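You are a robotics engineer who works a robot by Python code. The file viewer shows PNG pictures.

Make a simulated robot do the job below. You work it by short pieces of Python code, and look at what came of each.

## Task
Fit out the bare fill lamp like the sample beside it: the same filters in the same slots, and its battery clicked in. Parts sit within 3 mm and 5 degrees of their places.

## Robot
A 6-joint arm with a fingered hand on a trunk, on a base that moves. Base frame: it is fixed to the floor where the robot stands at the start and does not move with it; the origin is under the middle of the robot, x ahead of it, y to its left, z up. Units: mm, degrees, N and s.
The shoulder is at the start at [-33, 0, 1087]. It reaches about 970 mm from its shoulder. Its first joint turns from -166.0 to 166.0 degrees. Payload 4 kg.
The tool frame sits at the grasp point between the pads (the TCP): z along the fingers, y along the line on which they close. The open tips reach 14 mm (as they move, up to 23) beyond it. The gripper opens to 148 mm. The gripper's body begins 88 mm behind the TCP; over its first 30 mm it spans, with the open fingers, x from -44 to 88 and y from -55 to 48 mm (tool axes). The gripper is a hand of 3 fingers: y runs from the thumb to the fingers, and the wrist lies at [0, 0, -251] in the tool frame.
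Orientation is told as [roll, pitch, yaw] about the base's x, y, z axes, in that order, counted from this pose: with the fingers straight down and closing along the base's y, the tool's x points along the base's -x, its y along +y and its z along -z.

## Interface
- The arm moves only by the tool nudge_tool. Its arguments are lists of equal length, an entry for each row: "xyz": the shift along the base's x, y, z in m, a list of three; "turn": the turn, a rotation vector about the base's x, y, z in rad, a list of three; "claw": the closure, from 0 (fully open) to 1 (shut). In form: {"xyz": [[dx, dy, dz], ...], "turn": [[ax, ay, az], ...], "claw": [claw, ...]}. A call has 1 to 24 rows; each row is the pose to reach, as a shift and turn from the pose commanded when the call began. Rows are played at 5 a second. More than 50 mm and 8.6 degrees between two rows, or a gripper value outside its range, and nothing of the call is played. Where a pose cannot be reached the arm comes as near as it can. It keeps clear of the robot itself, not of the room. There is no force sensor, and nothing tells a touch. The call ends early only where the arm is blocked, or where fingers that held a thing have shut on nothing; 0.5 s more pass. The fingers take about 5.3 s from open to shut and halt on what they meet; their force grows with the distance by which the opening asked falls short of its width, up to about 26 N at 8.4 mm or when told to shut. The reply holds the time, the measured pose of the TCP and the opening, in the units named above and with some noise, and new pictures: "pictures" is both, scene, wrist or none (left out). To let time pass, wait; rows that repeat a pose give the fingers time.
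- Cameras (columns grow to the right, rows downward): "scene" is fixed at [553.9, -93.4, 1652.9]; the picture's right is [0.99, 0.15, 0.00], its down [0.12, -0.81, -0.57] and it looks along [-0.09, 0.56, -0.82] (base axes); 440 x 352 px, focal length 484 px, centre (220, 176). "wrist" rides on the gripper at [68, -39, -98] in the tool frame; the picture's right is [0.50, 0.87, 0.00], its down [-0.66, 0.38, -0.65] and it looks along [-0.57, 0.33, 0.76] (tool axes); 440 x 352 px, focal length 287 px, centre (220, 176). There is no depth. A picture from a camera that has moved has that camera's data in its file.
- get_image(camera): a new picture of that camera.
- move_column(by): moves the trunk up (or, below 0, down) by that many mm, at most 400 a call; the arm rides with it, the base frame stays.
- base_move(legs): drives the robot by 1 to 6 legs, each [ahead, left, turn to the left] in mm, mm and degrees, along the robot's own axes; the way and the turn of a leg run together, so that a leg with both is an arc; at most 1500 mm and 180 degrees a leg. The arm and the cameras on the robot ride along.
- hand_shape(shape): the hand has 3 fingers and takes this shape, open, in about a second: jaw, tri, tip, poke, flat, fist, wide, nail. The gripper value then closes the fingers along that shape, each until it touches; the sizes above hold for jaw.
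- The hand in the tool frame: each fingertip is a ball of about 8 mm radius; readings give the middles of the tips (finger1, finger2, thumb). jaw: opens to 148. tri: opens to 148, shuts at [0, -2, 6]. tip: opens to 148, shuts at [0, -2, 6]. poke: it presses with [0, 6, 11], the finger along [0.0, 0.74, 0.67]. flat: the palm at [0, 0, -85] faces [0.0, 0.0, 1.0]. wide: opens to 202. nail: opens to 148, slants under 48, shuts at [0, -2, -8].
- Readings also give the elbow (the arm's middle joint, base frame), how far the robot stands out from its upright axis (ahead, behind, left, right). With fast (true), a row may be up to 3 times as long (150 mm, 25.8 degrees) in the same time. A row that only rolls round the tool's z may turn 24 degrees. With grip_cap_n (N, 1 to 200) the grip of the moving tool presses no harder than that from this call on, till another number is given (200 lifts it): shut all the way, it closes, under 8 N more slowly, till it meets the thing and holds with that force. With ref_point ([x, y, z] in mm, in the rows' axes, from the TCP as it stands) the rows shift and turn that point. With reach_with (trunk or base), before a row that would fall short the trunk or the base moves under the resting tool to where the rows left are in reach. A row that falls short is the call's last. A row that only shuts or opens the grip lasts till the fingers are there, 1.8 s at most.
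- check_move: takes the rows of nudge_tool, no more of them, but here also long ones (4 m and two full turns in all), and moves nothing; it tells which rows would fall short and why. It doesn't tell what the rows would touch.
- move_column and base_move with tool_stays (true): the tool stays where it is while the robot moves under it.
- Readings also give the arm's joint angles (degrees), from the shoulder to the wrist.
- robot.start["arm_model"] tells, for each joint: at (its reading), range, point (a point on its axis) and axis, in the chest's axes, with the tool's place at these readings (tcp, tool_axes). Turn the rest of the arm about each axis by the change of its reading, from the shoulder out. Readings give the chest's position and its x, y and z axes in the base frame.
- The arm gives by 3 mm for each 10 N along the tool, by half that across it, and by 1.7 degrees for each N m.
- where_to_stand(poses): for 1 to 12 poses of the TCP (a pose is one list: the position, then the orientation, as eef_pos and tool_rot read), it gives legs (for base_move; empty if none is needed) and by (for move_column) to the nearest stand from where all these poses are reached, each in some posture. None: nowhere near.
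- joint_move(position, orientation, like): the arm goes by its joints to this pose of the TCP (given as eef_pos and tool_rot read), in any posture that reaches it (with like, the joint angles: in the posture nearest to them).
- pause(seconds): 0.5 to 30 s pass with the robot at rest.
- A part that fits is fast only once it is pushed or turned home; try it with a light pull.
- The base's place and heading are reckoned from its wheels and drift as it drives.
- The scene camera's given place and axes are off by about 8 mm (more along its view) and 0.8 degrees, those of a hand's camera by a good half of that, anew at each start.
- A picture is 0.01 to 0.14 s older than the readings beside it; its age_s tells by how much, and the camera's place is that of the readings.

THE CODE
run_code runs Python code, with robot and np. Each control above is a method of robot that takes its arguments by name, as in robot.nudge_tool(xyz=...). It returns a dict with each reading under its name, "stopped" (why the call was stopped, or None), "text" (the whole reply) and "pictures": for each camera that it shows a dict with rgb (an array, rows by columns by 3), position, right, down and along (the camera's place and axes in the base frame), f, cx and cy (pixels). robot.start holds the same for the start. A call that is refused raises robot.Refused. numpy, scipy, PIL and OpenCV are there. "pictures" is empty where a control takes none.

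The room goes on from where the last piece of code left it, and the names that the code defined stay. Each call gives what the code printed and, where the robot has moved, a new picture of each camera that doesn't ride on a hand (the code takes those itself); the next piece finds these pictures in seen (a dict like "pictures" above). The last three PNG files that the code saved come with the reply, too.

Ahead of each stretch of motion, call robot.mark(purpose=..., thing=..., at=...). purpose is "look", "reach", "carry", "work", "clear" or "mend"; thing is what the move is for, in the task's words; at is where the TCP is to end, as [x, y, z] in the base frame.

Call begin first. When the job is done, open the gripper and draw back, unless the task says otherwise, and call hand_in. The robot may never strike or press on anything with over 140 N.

Request:
begin()

```text
The code runs in /workdir/runs/start0.
clock: 0.0
eef_pos: [312.4, 147.2, 1099.9]
tool_rot: [0.0, 0.0, 0.0]
opening: 148.0
shape: jaw
fingertips: [[70.9, 41.0, 6.2], [-70.8, 41.2, 5.6], [-0.5, -81.4, 6.6]]
joint angles: [-26.2, -7.3, 0.0, 113.6, -4.5, 65.4, -62.2]
elbow: [20.1, -5.4, 1460.7]
trunk travel left (down, up): [-240.0, 77.0]
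robot x, y, heading: [2.2, -2.1, -0.1]
stands out: [395.0, 297.0, 333.0, 260.0]
chest position: [-62.3, -0.0, 1091.9]
chest axes: [[0.987, 0.0, -0.1608], [0.0, 1.0, 0.0], [0.1608, 0.0, 0.987]]
at 0 s; pictures: scene
```

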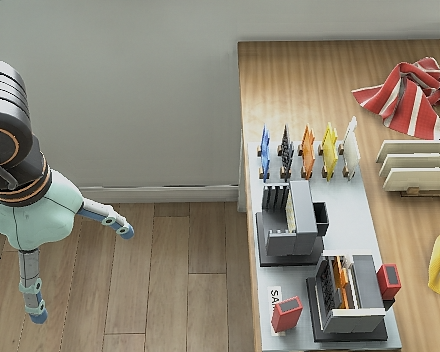

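```python
from PIL import Image
import cv2, json
s=robot.start
for k,v in s.items():
    if k not in('pictures','text'): print(k,v)
p=s['pictures']['scene']
print({k:v for k,v in p.items() if k!='rgb'})
def save(p,name,box=None,sc=3):
    im=Image.fromarray(p['rgb'] if isinstance(p,dict) else p)
    if box: im=im.crop(box)
    im=im.resize((int(im.width*sc),int(im.height*sc)),Image.BICUBIC); im.save(name)
save(p,'s0.png',(220,90,440,352),5)
w=robot.get_image(camera='wrist')
print(w['text'])
pw=w['pictures']['wrist']
print({k:v for k,v in pw.items() if k!='rgb'})
save(pw,'w0.png',None,2)
```

```text
stopped None
clock 0.0
eef_pos [312.4, 147.2, 1099.9]
tool_rot [0.0, 0.0, 0.0]
opening 148.0
shape jaw
fingertips [[70.9, 41.0, 6.2], [-70.8, 41.2, 5.6], [-0.5, -81.4, 6.6]]
joint angles [-26.2, -7.3, 0.0, 113.6, -4.5, 65.4, -62.2]
elbow [20.1, -5.4, 1460.7]
trunk travel left (down, up) [-240.0, 77.0]
robot x, y, heading [2.2, -2.1, -0.1]
stands out [395.0, 297.0, 333.0, 260.0]
chest position [-62.3, -0.0, 1091.9]
chest axes [[0.987, 0.0, -0.1608], [0.0, 1.0, 0.0], [0.1608, 0.0, 0.987]]
arm_model {'at': [-26.24, -7.25, 0.0, 113.57, -4.48, 65.44, -62.19], 'range': [[-164.0, 164.0], [-84.0, 118.0], [0.0, 0.0], [2.0, 147.0], [-164.0, 164.0], [-115.0, 115.0], [-172.0, 172.0]], 'point': [[30.0, 0.0, -167.5], [30.0, 0.0, 0.0], [17.3, -6.3, 111.4], [21.4, -4.2, 376.2], [126.2, 47.4, 381.6], [328.5, 147.1, 315.6], [339.8, 147.1, 246.5]], 'axis': [[0.0, 0.0, -1.0], [-0.4421, 0.897, 0.0], [0.0, 0.0, 0.0], [-0.4421, 0.897, 0.0], [0.8608, 0.4243, -0.2809], [-0.4605, 0.8845, -0.075], [0.1608, 0.0, -0.987]], 'slides': [False, False, False, False, False, False, False], 'tcp': [368.8, 147.1, 68.2], 'tool_axes': [[-0.987, 0.0, -0.1608], [0.0, 1.0, 0.0], [0.1608, 0.0, -0.987]]}
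{'position': array([ 553.9,  -93.4, 1652.9]), 'right': array([0.9887, 0.1502, 0.    ]), 'down': array([ 0.1235, -0.8127, -0.5695]), 'along': array([-0.0856,  0.563 , -0.822 ]), 'f': 483.6, 'cx': 220.0, 'cy': 176.0, 'age_s': 0.107}
taken
{'position': array([ 244.5,  107. , 1198.6]), 'right': array([-5.011e-01,  8.654e-01, -2.000e-04]), 'down': array([0.6546, 0.3792, 0.654 ]), 'along': array([ 0.566 ,  0.3276, -0.7566]), 'f': 287.3, 'cx': 220.0, 'cy': 176.0, 'age_s': 0.018}
at 0 s; pictures: s0.png, w0.png
```

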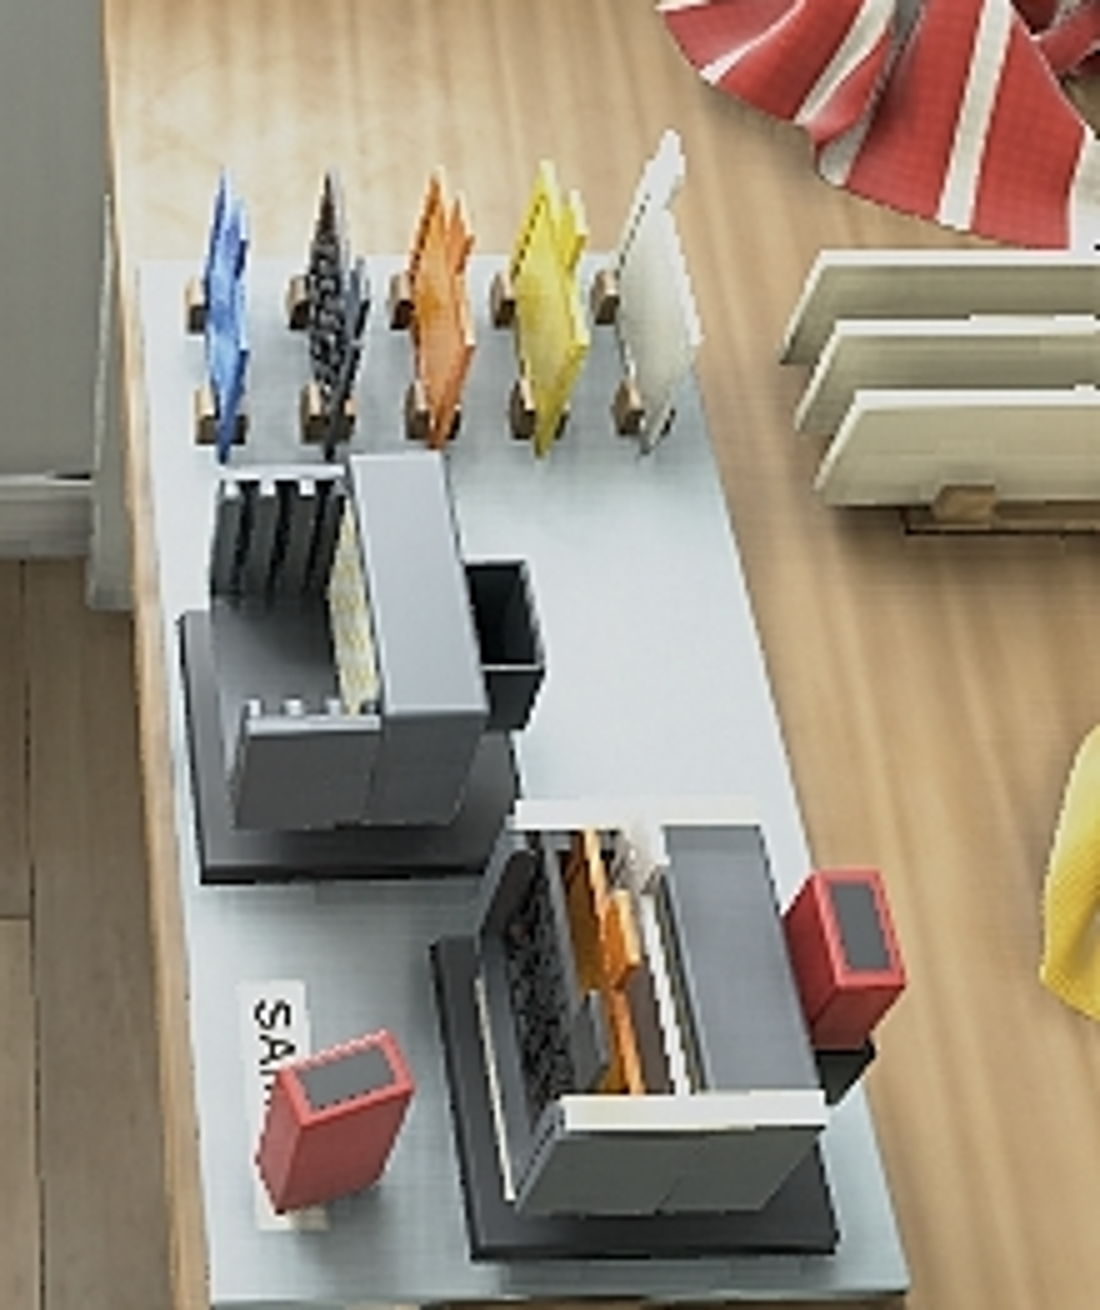

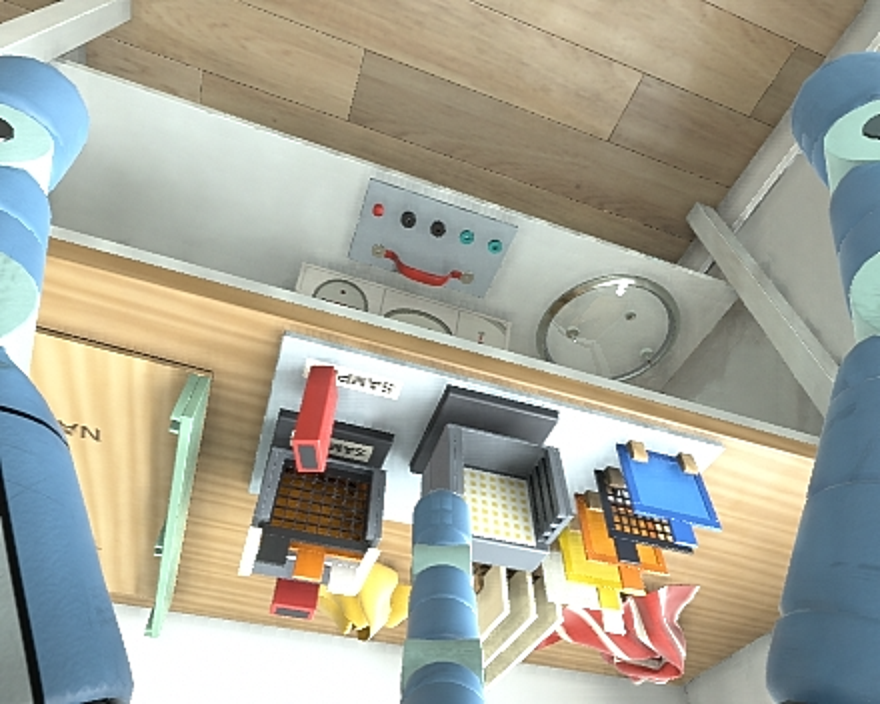

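```python
def grab(cam,n=8):
    ps=[robot.get_image(camera=cam)['pictures'][cam] for i in range(n)]
    p=dict(ps[-1]); p['rgb']=np.clip(np.mean([q['rgb'].astype(float) for q in ps],0)+.5,0,255).astype(np.uint8)
    for k in('position','right','down','along'): p[k]=np.mean([q[k] for q in ps],0)
    return p
S0=grab('scene',12); W0=grab('wrist',12)
from PIL import ImageDraw
def show(p,name,box,sc=8,grid=10,pts=None,lines=None,gamma=1.0):
    a=p['rgb'] if isinstance(p,dict) else p
    if gamma!=1: a=(255*(a/255.)**gamma).astype(np.uint8)
    im=Image.fromarray(a).crop(box); im=im.resize((int(im.width*sc),int(im.height*sc)),Image.LANCZOS)
    d=ImageDraw.Draw(im)
    if grid:
        for u in range((box[0]//grid+1)*grid,box[2],grid):
            x=(u-box[0])*sc; d.line([x,0,x,8],fill=(255,0,255)); d.text((x+2,8),str(u),fill=(255,0,255))
            for v in range((box[1]//grid+1)*grid,box[3],grid):
                y=(v-box[1])*sc; d.ellipse([x-1,y-1,x+1,y+1],fill=(255,0,255))
        for v in range((box[1]//grid+1)*grid,box[3],grid):
            y=(v-box[1])*sc; d.line([0,y,8,y],fill=(255,0,255)); d.text((10,y-5),str(v),fill=(255,0,255))
    T=lambda q:((q[0]-box[0])*sc,(q[1]-box[1])*sc)
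    if pts is not None:
        for q in pts:
            x,y=T(q); d.ellipse([x-3,y-3,x+3,y+3],outline=(0,255,0))
    if lines is not None:
        for a,b in lines: d.line([*T(a),*T(b)],fill=(0,255,0))
    im.save(name)
def ray(p,u,v):
    d=p['along']+p['right']*(u-p['cx'])/p['f']+p['down']*(v-p['cy'])/p['f']; return np.array(p['position'],float),d/np.linalg.norm(d)
def proj(p,X):
    d=np.array(X,float)-p['position']; z=d@p['along']
    return np.stack([p['cx']+p['f']*(d@p['right'])/z,p['cy']+p['f']*(d@p['down'])/z],-1)
def onz(p,u,v,z):
    o,d=ray(p,u,v); return o+d*(z-o[2])/d[2]
def tri(*obs):
    A=np.zeros((3,3));b=np.zeros(3)
    for p,u,v in obs:
        o,d=ray(p,u,v);M=np.eye(3)-np.outer(d,d);A+=M;b+=M@o
    X=np.linalg.solve(A,b)
    return X.round(1),[ (proj(p,X)-[u,v]).round(1) for p,u,v in obs]
np.set_printoptions(suppress=True,precision=2,linewidth=150)
show(S0,'a.png',(245,105,375,275),7)
show(S0,'b.png',(255,235,410,352),7)
show(W0,'c.png',(110,155,370,330),5)
```

```text
at 0 s; pictures: a.png, b.png, c.png
```

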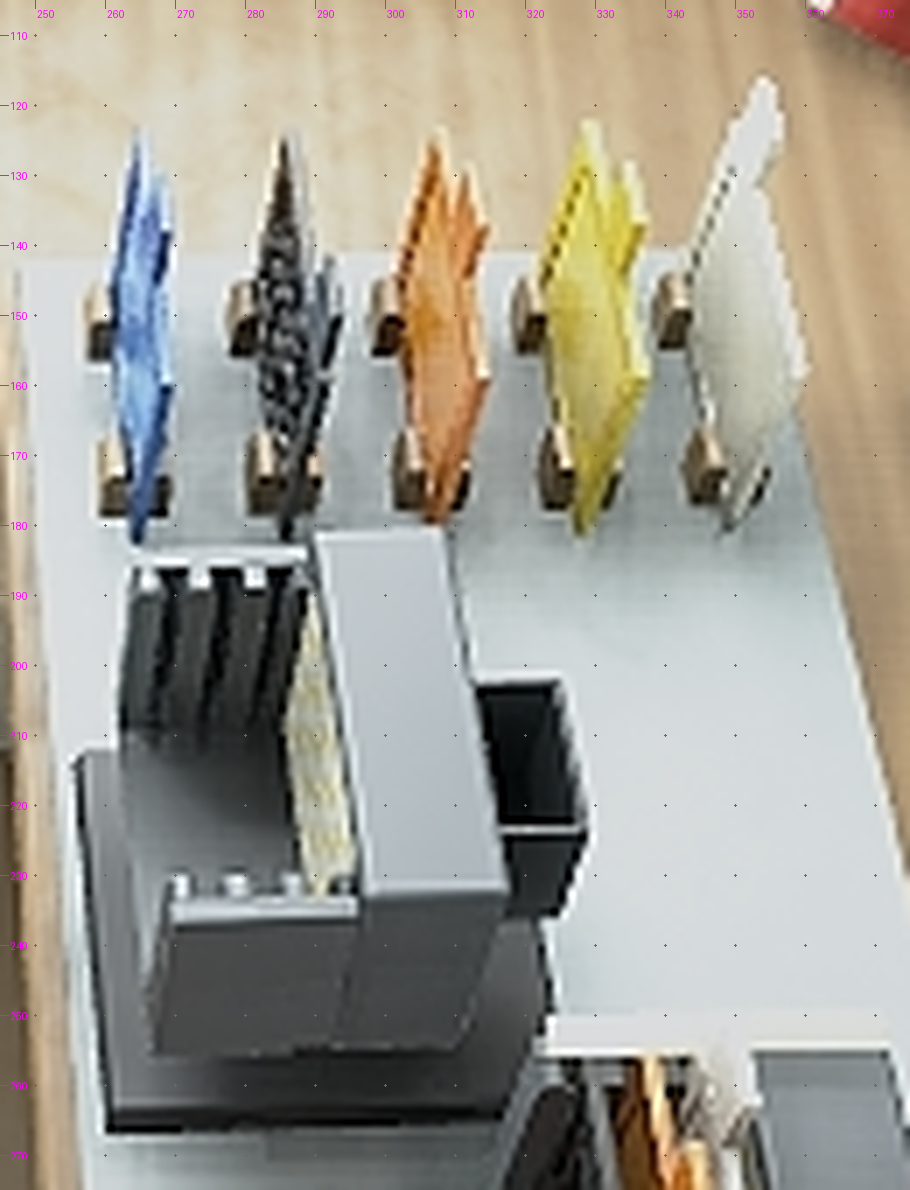

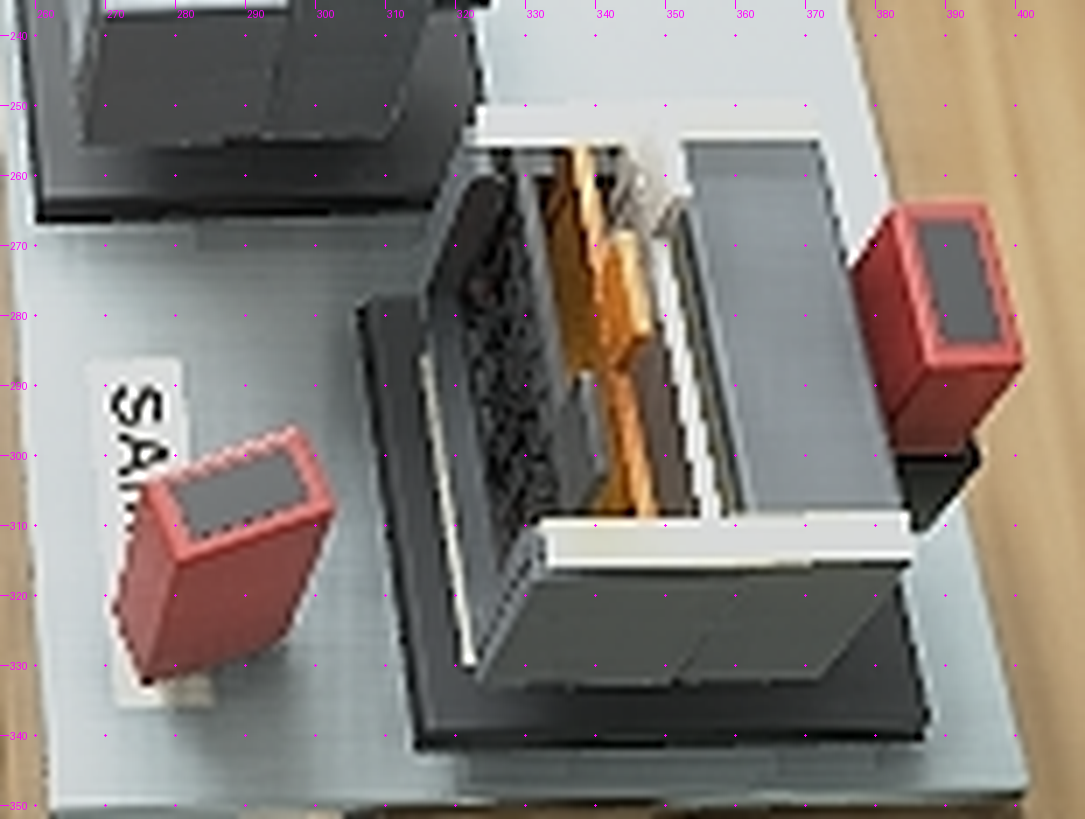

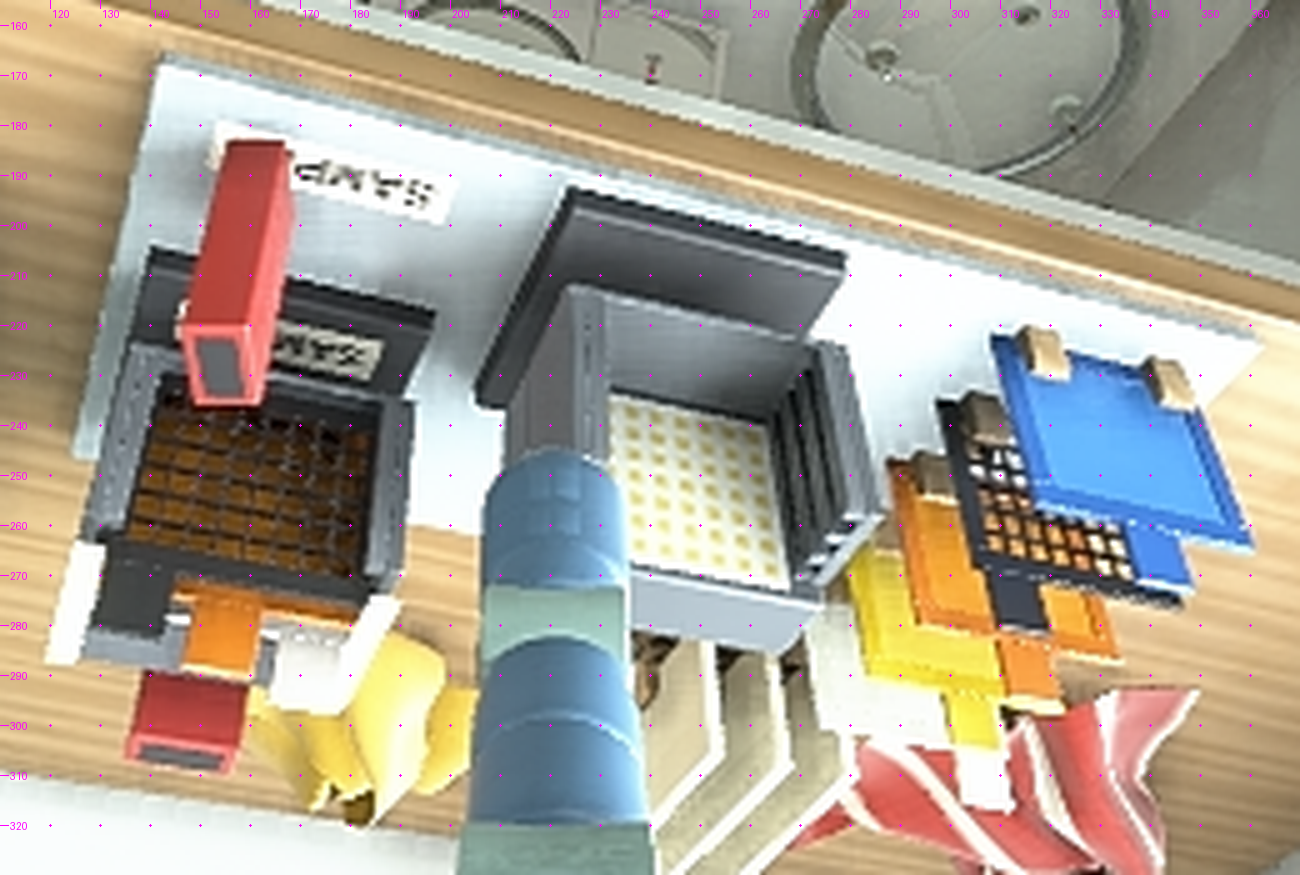

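```python
def T(name,s,w): print(name,*tri((S0,*s),(W0,*w)))
T('mat near-front',(262,350),(142.5,167.5))
T('mat far-front',(247.7,142),(361.5,223.5))
T('bare base top near front',(260.5,263.3),(225,195))
T('bare base top far front',(256.5,212.5),(279.5,208.5))
T('sample base top near front',(315,339),(140,207))
T('sample base top far front',(307,277.5),(197,219.5))
T('bat top a',(280.5,315),(146.5,219.5))
T('bat top b',(275,304),(160,219.5))
T('bat top c',(297.3,295.7),(162,236))
T('bat top d',(303,307),(149.5,236))
T('blue top near',(268.7,160),(316,256))
T('blue top far',(264.7,123),(360.7,264.5))
T('blue bottom near',(264.3,182.5),(308,222))
T('bare cheek top far front',(264,183.2),(287,257))
T('bare body top far back',(308.3,181),(267,285.5))
T('bare body top far front',(290,181),(274,277))
T('samp bat far back',(395.7,263.7),(156,309.5))
T('samp bat near back',(401.2,287),(135.5,306.5))
T('orange top near',(314,159),(294,280))
T('orange top far',(307,123.5),(334,287.5))
T('orange tab near',(314,137.5),(310.5,295))
T('grid tab near',(293,150),(310,280))
T('white tab far',(354,116),(312.5,317))
```

```text
mat near-front [591.7 145.7 801.6] [array([ 0.7, -2.2]), array([-1.7, -1.5])]
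mat far-front [509.5 602.5 797.2] [array([-1. , -2.9]), array([-3.4, -1.4])]
bare base top near front [571.5 303.  808.6] [array([ 0.1, -2.4]), array([-1.9, -1.4])]
bare base top far front [550.9 414.8 807.3] [array([-0.3, -2.9]), array([-2.6, -1.6])]
sample base top near front [679.1 174.7 812.8] [array([ 0.5, -2.4]), array([-1.6, -1.3])]
sample base top far front [659.9 288.1 809.4] [array([ 0.2, -2.8]), array([-2. , -1.5])]
bat top a [611.  179.  893.2] [array([ 0.5, -2.4]), array([-1.9, -1.5])]
bat top b [600.8 197.1 892.3] [array([ 0.5, -3. ]), array([-2.4, -1.9])]
bat top c [635.2 215.3 895.4] [array([ 0.4, -3. ]), array([-2.3, -1.8])]
bat top d [645.5 197.3 895.7] [array([ 0.4, -2.8]), array([-2.1, -1.6])]
blue top near [561.  492.9 884.3] [array([-0.9, -3.1]), array([-3.2, -1.7])]
blue top far [542.5 591.7 881.2] [array([-1.3, -3.2]), array([-3.9, -1.8])]
blue bottom near [558.5 495.1 802. ] [array([-0.7, -3.3]), array([-3.2, -1.7])]
bare cheek top far front [557.7 415.2 914.3] [array([-0.6, -3. ]), array([-3. , -1.8])]
bare body top far back [636.7 427.2 925. ] [array([-0.8, -4.1]), array([-3.6, -2.3])]
bare body top far front [603.7 419.3 927.1] [array([-0.7, -3.5]), array([-3.2, -2. ])]
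samp bat far back [779.2 270.7 949.7] [array([-0. , -3.9]), array([-2.6, -2. ])]
samp bat near back [785.5 232.6 950.3] [array([ 0.1, -4.1]), array([-2.7, -2. ])]
orange top near [649.6 511.4 883.9] [array([-1. , -3.9]), array([-3.6, -2.1])]
orange top far [630.  603.  884.6] [array([-1.5, -4.1]), array([-4.3, -2.2])]
orange tab near [643.8 543.2 911. ] [array([-1.1, -3.7]), array([-3.6, -2.1])]
grid tab near [605.  508.9 906.6] [array([-1.1, -3.7]), array([-3.7, -2.1])]
white tab far [722.3 617.1 908.9] [array([-1.5, -4.5]), array([-4.1, -2.4])]
at 0 s; pictures: none, as the robot has not moved
```

```python
print('wall',onz(S0,100,204,0),onz(S0,236,201,0))
print('table corner',onz(S0,238,41,797),onz(S0,255,350,797), onz(S0,440,38,797))
print('leg',onz(S0,239,211,0), onz(W0,347,102,0))
for yaw in (-80,100):
    P=[[605,520,895,0,0,yaw],[722,605,895,0,0,yaw],[722,605,1060,0,0,yaw],[575,335,930,0,0,yaw],[595,400,1060,0,0,yaw],[623,197,875,0,0,yaw-72+(180 if yaw<0 else 0)],[660,378,1030,0,0,yaw],[660,378,920,0,0,yaw]]
    print(yaw,robot.where_to_stand(poses=P))
```

```text
wall [-72.06 832.01   0.  ] [463.62 927.64   0.  ]
table corner [446.4  933.47 797.  ] [579.23 141.19 797.  ] [ 980.81 1026.94  797.  ]
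leg [481.49 883.31   0.  ] [472.37 900.52   0.  ]
-80 {'stopped': None, 'text': 'legs: [[300.0, 300.0, 0.0]]\nby: 0.0', 'legs': [[300.0, 300.0, 0.0]], 'by': 0.0, 'pictures': {}}
100 {'stopped': None, 'text': 'legs: [[300.0, 450.0, 0.0]]\nby: 0.0', 'legs': [[300.0, 450.0, 0.0]], 'by': 0.0, 'pictures': {}}
at 0 s; pictures: scene
```

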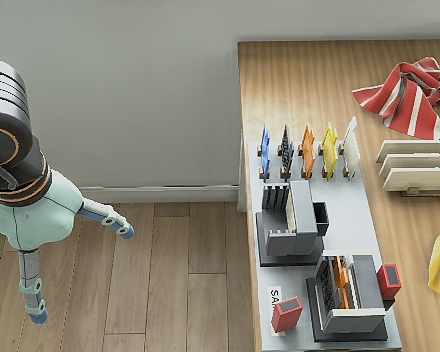

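```python
robot.mark(purpose='reach',thing='grid filter',at=[422,599,1100])
r=robot.base_move(legs=[[170,388,10]])
print(r['text'])
def snap(r,n=8,scene=True):
    d={'r':{k:v for k,v in r.items() if k not in('pictures','text')},'w':grab('wrist',n)}
    if scene: d['s']=grab('scene',n)
    V.append(d); return d
V=[{'r':{k:v for k,v in s.items() if k not in('pictures','text')},'w':W0,'s':S0}]
d=snap(r)
save(d['w'],'w.png',None,2.5)
```

```text
clock: 4.1
eef_pos: [423.4, 597.0, 1099.8]
tool_rot: [0.0, 0.0, 9.4]
opening: 148.0
shape: jaw
fingertips: [[70.9, 41.0, 6.2], [-70.8, 41.2, 5.6], [-0.5, -81.4, 6.6]]
joint angles: [-26.2, -7.2, 0.0, 113.6, -4.5, 65.4, -62.2]
elbow: [159.9, 402.3, 1459.7]
trunk travel left (down, up): [-240.0, 77.0]
robot x, y, heading: [141.3, 401.3, 9.4]
stands out: [395.0, 297.0, 332.0, 260.0]
chest position: [78.0, 390.4, 1092.5]
chest axes: [[0.9739, 0.1605, -0.1607], [-0.1625, 0.9867, 0.0003], [0.1586, 0.0258, 0.987]]
at 4 s; pictures: scene, w.png
```

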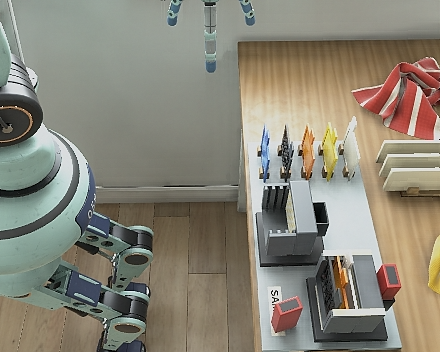

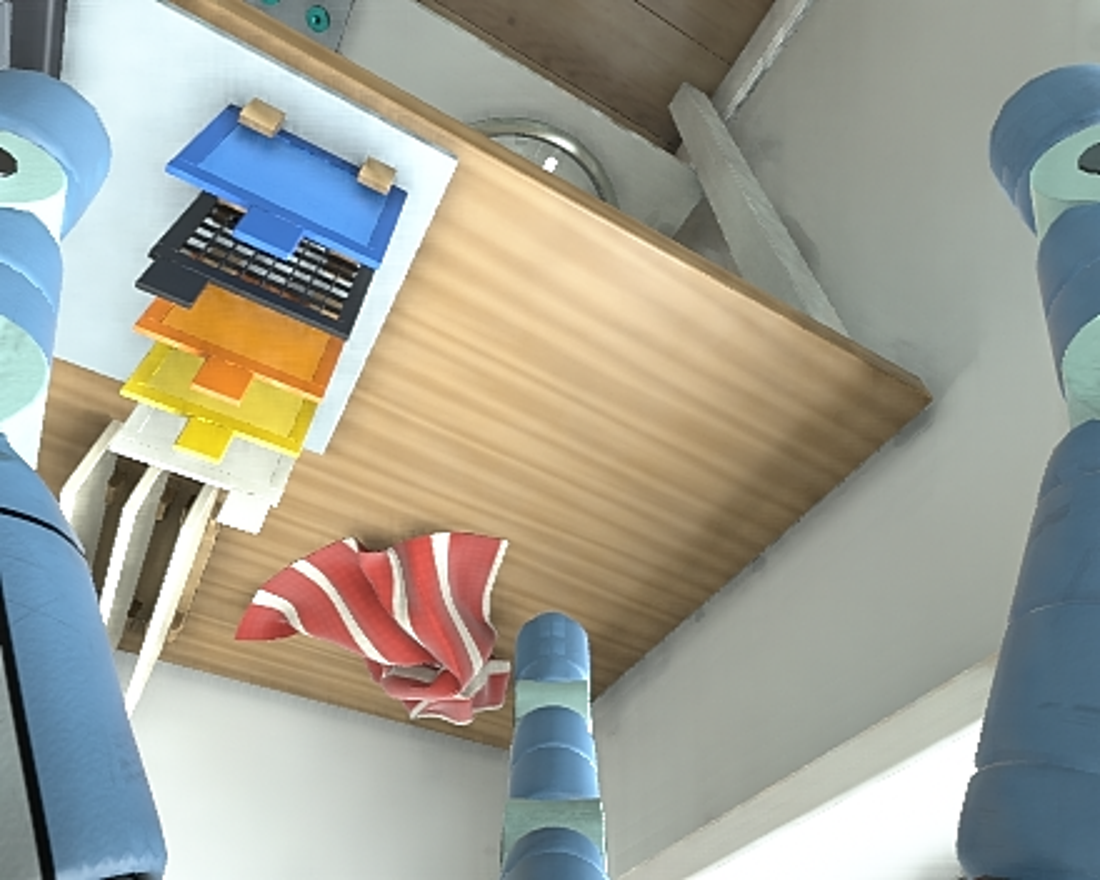

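```python
from scipy.spatial.transform import Rotation as Rot, Slerp
R0=np.diag([-1.,1,-1])
def Rw(rpy): return Rot.from_euler('xyz',rpy,degrees=True)
def Rtool(rpy): return Rw(rpy).as_matrix()@R0
CMD={'p':np.array(r['eef_pos'],float),'R':Rw(r['tool_rot']),'c':0.0}
def rows_for(wps,step=35,astep=7.5,ease=True,minrows=1):
    # wps: list of (pos, rpy or Rotation or None, claw or None)
    P=[CMD['p']];Q=[CMD['R']];C=[CMD['c']]
    for p_,q,c in wps:
        P.append(P[-1] if p_ is None else np.array(p_,float)); Q.append(Q[-1] if q is None else (q if isinstance(q,Rot) else Rw(q))); C.append(C[-1] if c is None else c)
    L=[max(np.linalg.norm(P[i+1]-P[i])/step,np.degrees((Q[i+1]*Q[i].inv()).magnitude())/astep,1e-3) for i in range(len(wps))]
    cum=np.r_[0,np.cumsum(L)]
    n=max(minrows,int(np.ceil(cum[-1]+(1 if ease and cum[-1]>1.5 else 0))))
    w=np.ones(n)
    if ease and cum[-1]>1.5: w[0]=w[-1]=.5
    t=np.cumsum(w)/w.sum()*cum[-1]; t=np.minimum(t,cum[-1])
    sl=Slerp(cum,Rot.concatenate(Q))
    Ps=np.stack([np.interp(t,cum,[p_[k] for p_ in P]) for k in range(3)],1)
    return Ps,sl(t),np.interp(t,cum,C)
def play(Ps,Qs,Cs,check=False,**kw):
    a=dict(xyz=((np.array(Ps)-CMD['p'])/1000).tolist(),turn=[(q*CMD['R'].inv()).as_rotvec().tolist() for q in Qs],claw=[float(c) for c in Cs])
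    if check: 
        r=robot.check_move(**a); print(r['text']); return r
    r=robot.nudge_tool(**a,**kw)
    CMD.update(p=np.array(Ps[-1],float),R=Qs[len(Ps)-1],c=float(Cs[-1]))
    print('rows',len(Ps),'cmd',CMD['p'],CMD['R'].as_euler('xyz',degrees=True),'| stopped',r['stopped'])
    print({k:r[k] for k in('clock','eef_pos','tool_rot','opening','fingertips','joint angles','chest position','robot x, y, heading') if k in r})
    if r['stopped']: print(r['text'])
    return r
def go(wps,step=35,astep=7.5,check=False,ease=True,minrows=1,**kw):
    return play(*rows_for(wps,step,astep,ease,minrows),check=check,**kw)
go([([520,560,1065],[0,0,-40],0.2),([605,522,1010],[0,0,-80],.5),([605,522,900],None,None)],check=True)
robot.mark(purpose='reach',thing='grid filter',at=[605,520,900])
r=go([([520,560,1065],[0,0,-40],0.2)])
d=snap(r); save(d['w'],'w.png',None,2.5)
```

```text
every row is in reach
fingertips at the last pose, as now bent (base frame): [[635.0, 600.0, 894.0], [659.0, 460.0, 894.0], [526.0, 509.0, 894.0]]
rows 8 cmd [ 520.  560. 1065.] [  0.   0. -40.] | stopped None
{'clock': 6.1, 'eef_pos': [522.2, 560.1, 1064.5], 'tool_rot': [0.0, 0.2, -39.9], 'opening': 116.5, 'fingertips': [[57.2, 33.8, 6.5], [-57.0, 33.5, 5.9], [-0.3, -67.3, 6.2]], 'joint angles': [-13.4, 4.2, 0.0, 104.6, -2.2, 62.3, -26.4], 'chest position': [79.4, 391.6, 1092.2], 'robot x, y, heading': [141.3, 401.5, 9.4]}
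at 6 s; pictures: scene, w.png
```

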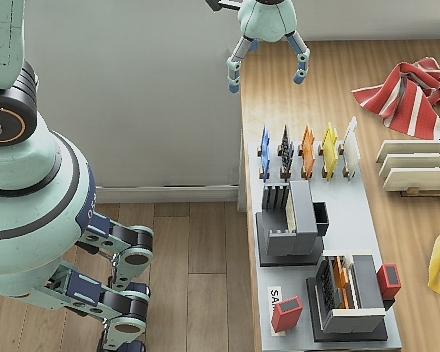

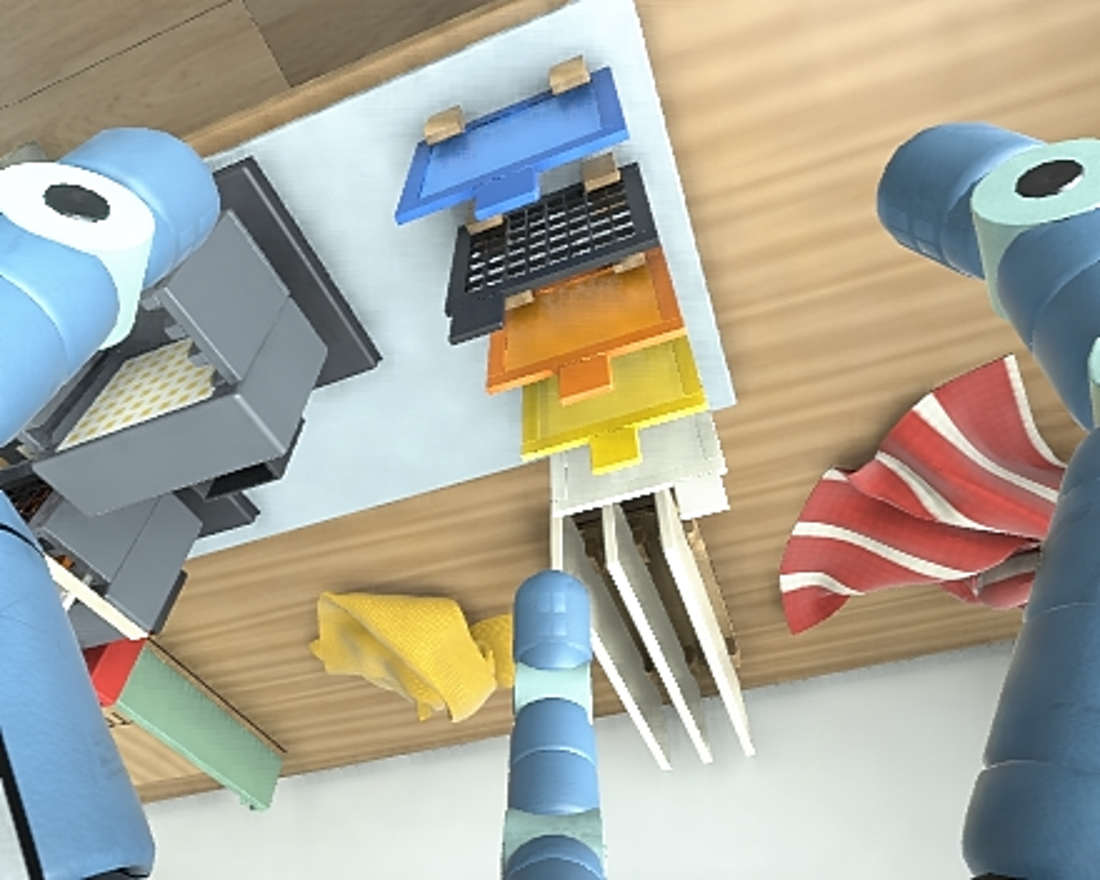

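```python
r=go([([600,522,985],[0,0,-80],0.5)])
d=snap(r); save(d['w'],'w.png',None,2.5); save(d['s'],'s.png',(200,0,400,200),5)
```

```text
rows 7 cmd [600. 522. 985.] [  0.   0. -80.] | stopped None
{'clock': 8.0, 'eef_pos': [601.3, 523.1, 984.8], 'tool_rot': [-0.3, 0.0, -80.0], 'opening': 71.8, 'fingertips': [[37.9, 21.9, 5.8], [-38.3, 21.2, 5.6], [0.4, -42.5, 6.3]], 'joint angles': [-5.3, 18.1, 0.0, 97.6, -0.9, 55.3, 5.1], 'chest position': [79.4, 391.6, 1092.3], 'robot x, y, heading': [141.3, 401.5, 9.4]}
at 8 s; pictures: scene, w.png, s.png
```

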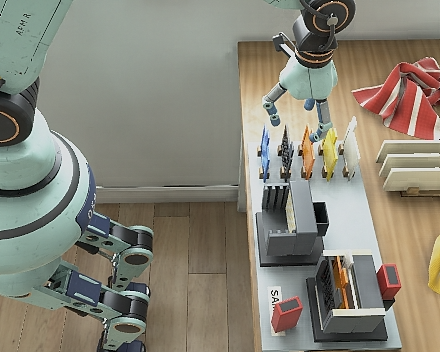

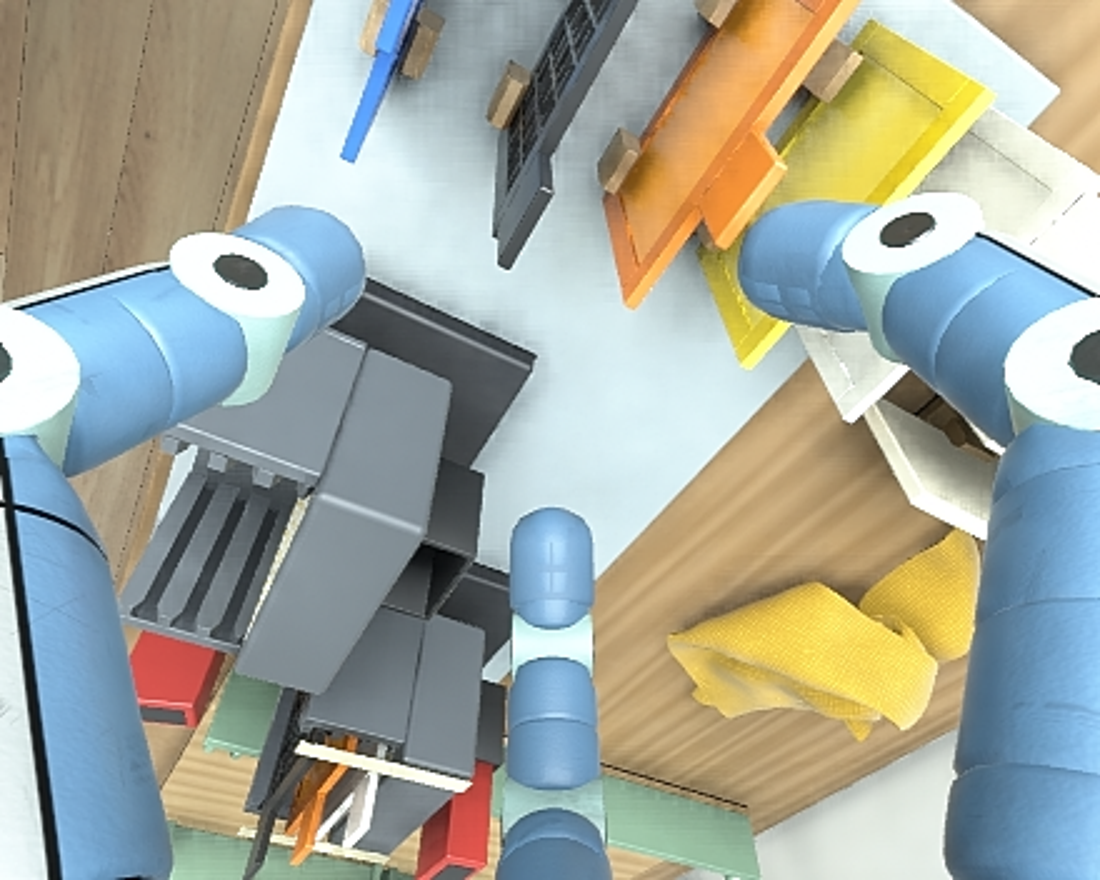

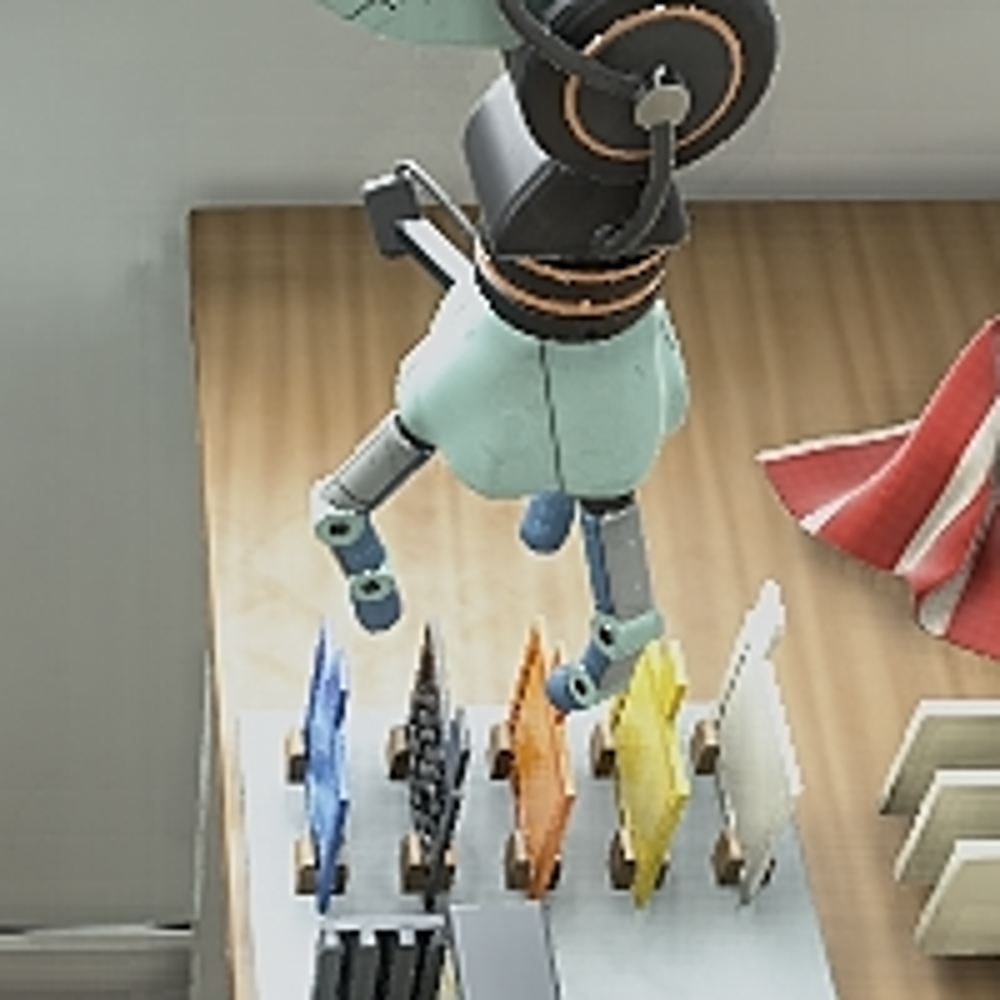

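```python
show(V[3]['w'],'a.png',(40,100,230,300),6,gamma=.8)
show(V[3]['w'],'b.png',(125,0,325,150),6,gamma=.8)
show(V[3]['w'],'c.png',(280,0,440,180),6,gamma=1.6)
```

```text
at 8 s; pictures: a.png, b.png, c.png
```

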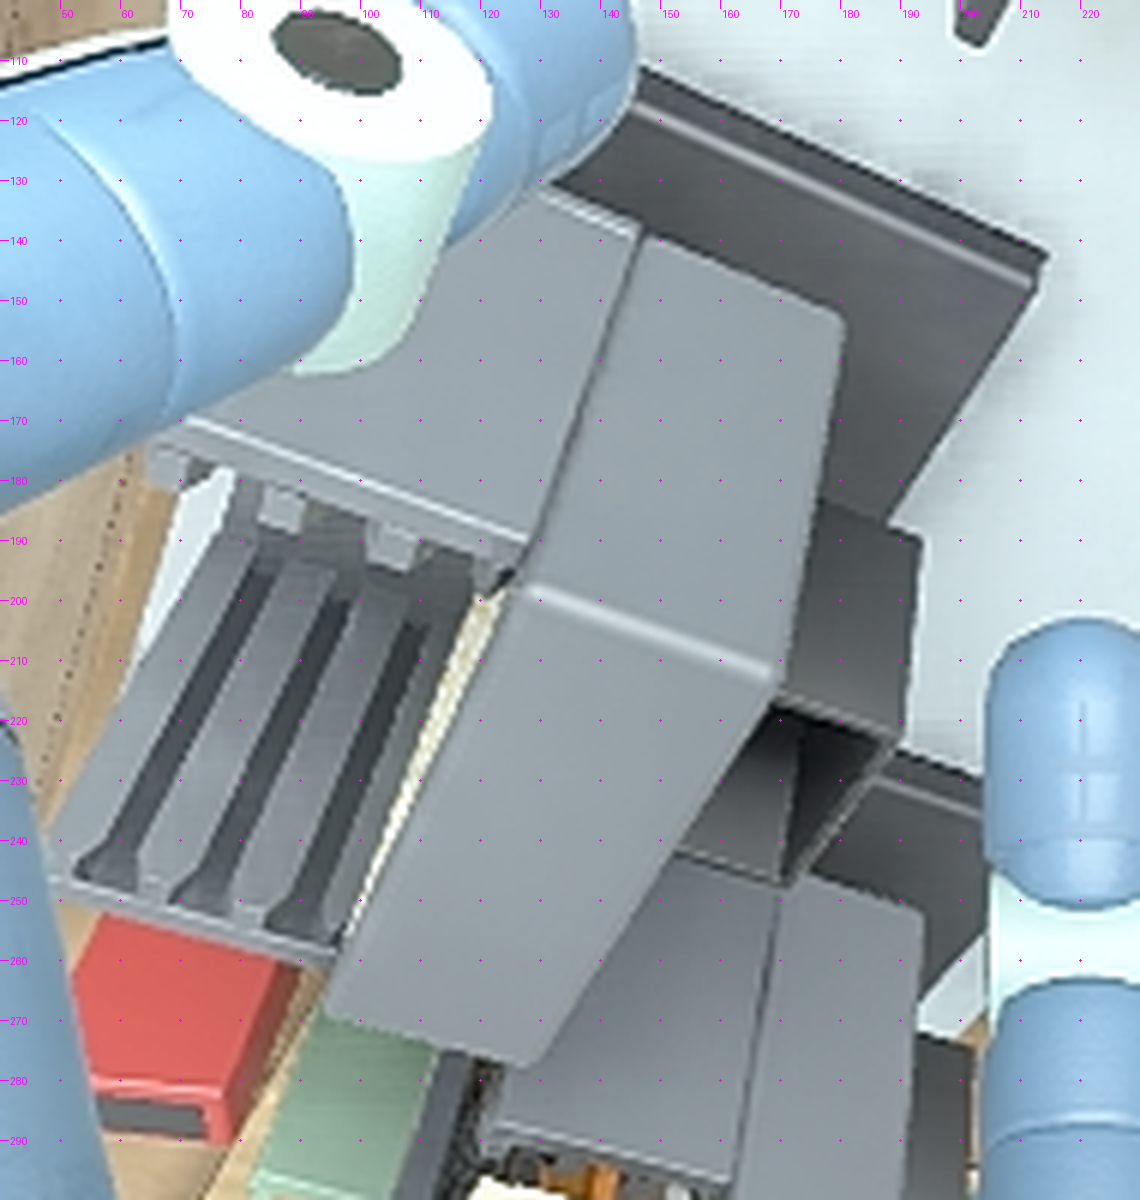

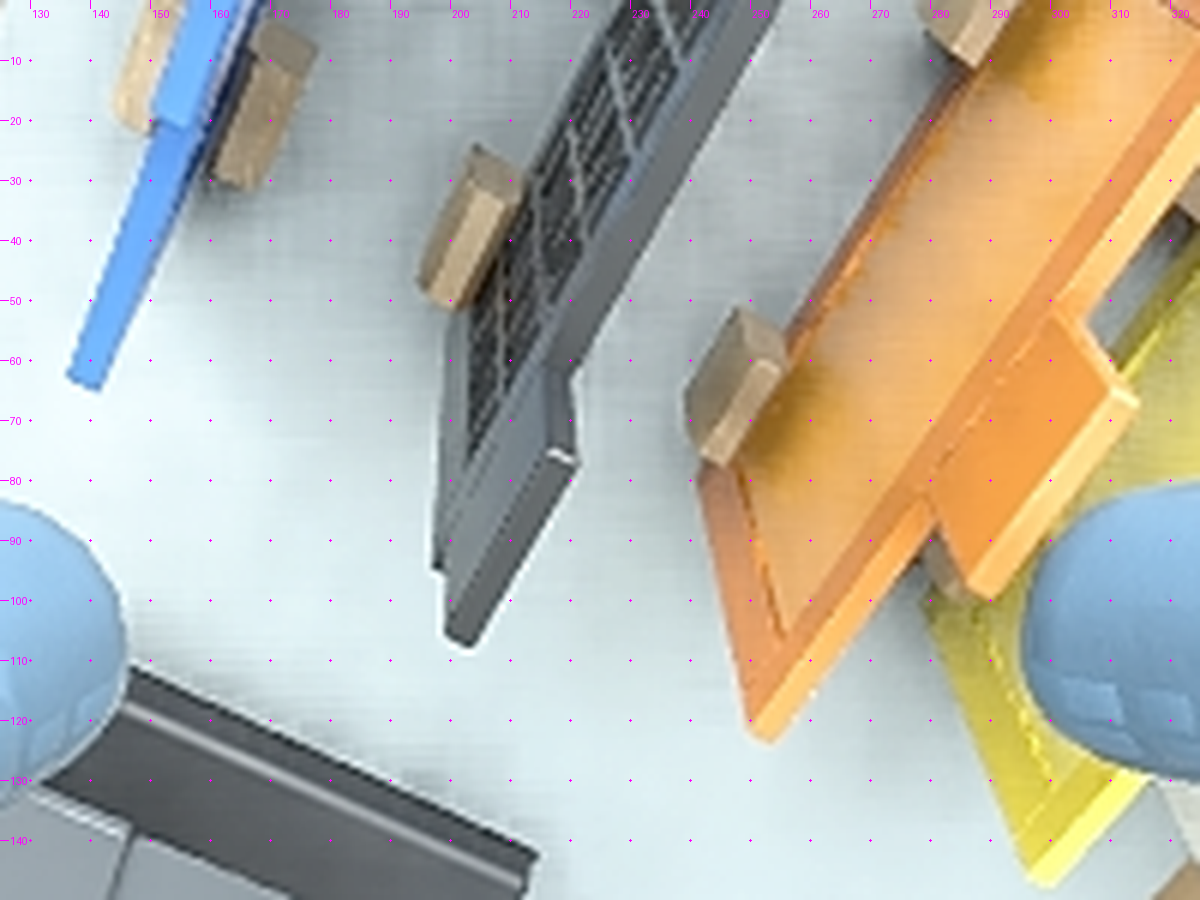

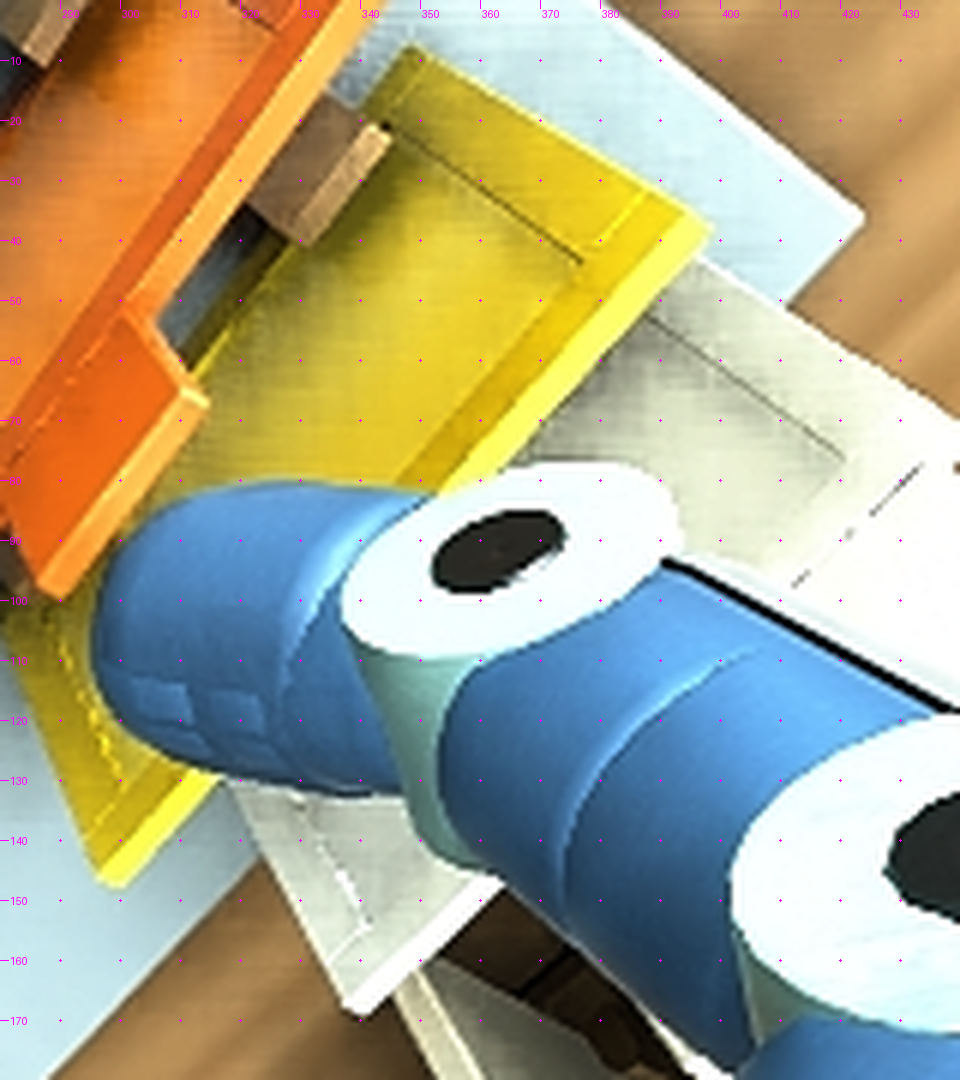

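```python
show(V[2]['w'],'a.png',(0,55,170,265),6,gamma=.8)
show(V[2]['w'],'b.png',(145,15,305,215),6,gamma=1.2)
show(V[1]['w'],'c.png',(35,30,195,220),6,gamma=1.2)
```

```text
at 8 s; pictures: a.png, b.png, c.png
```

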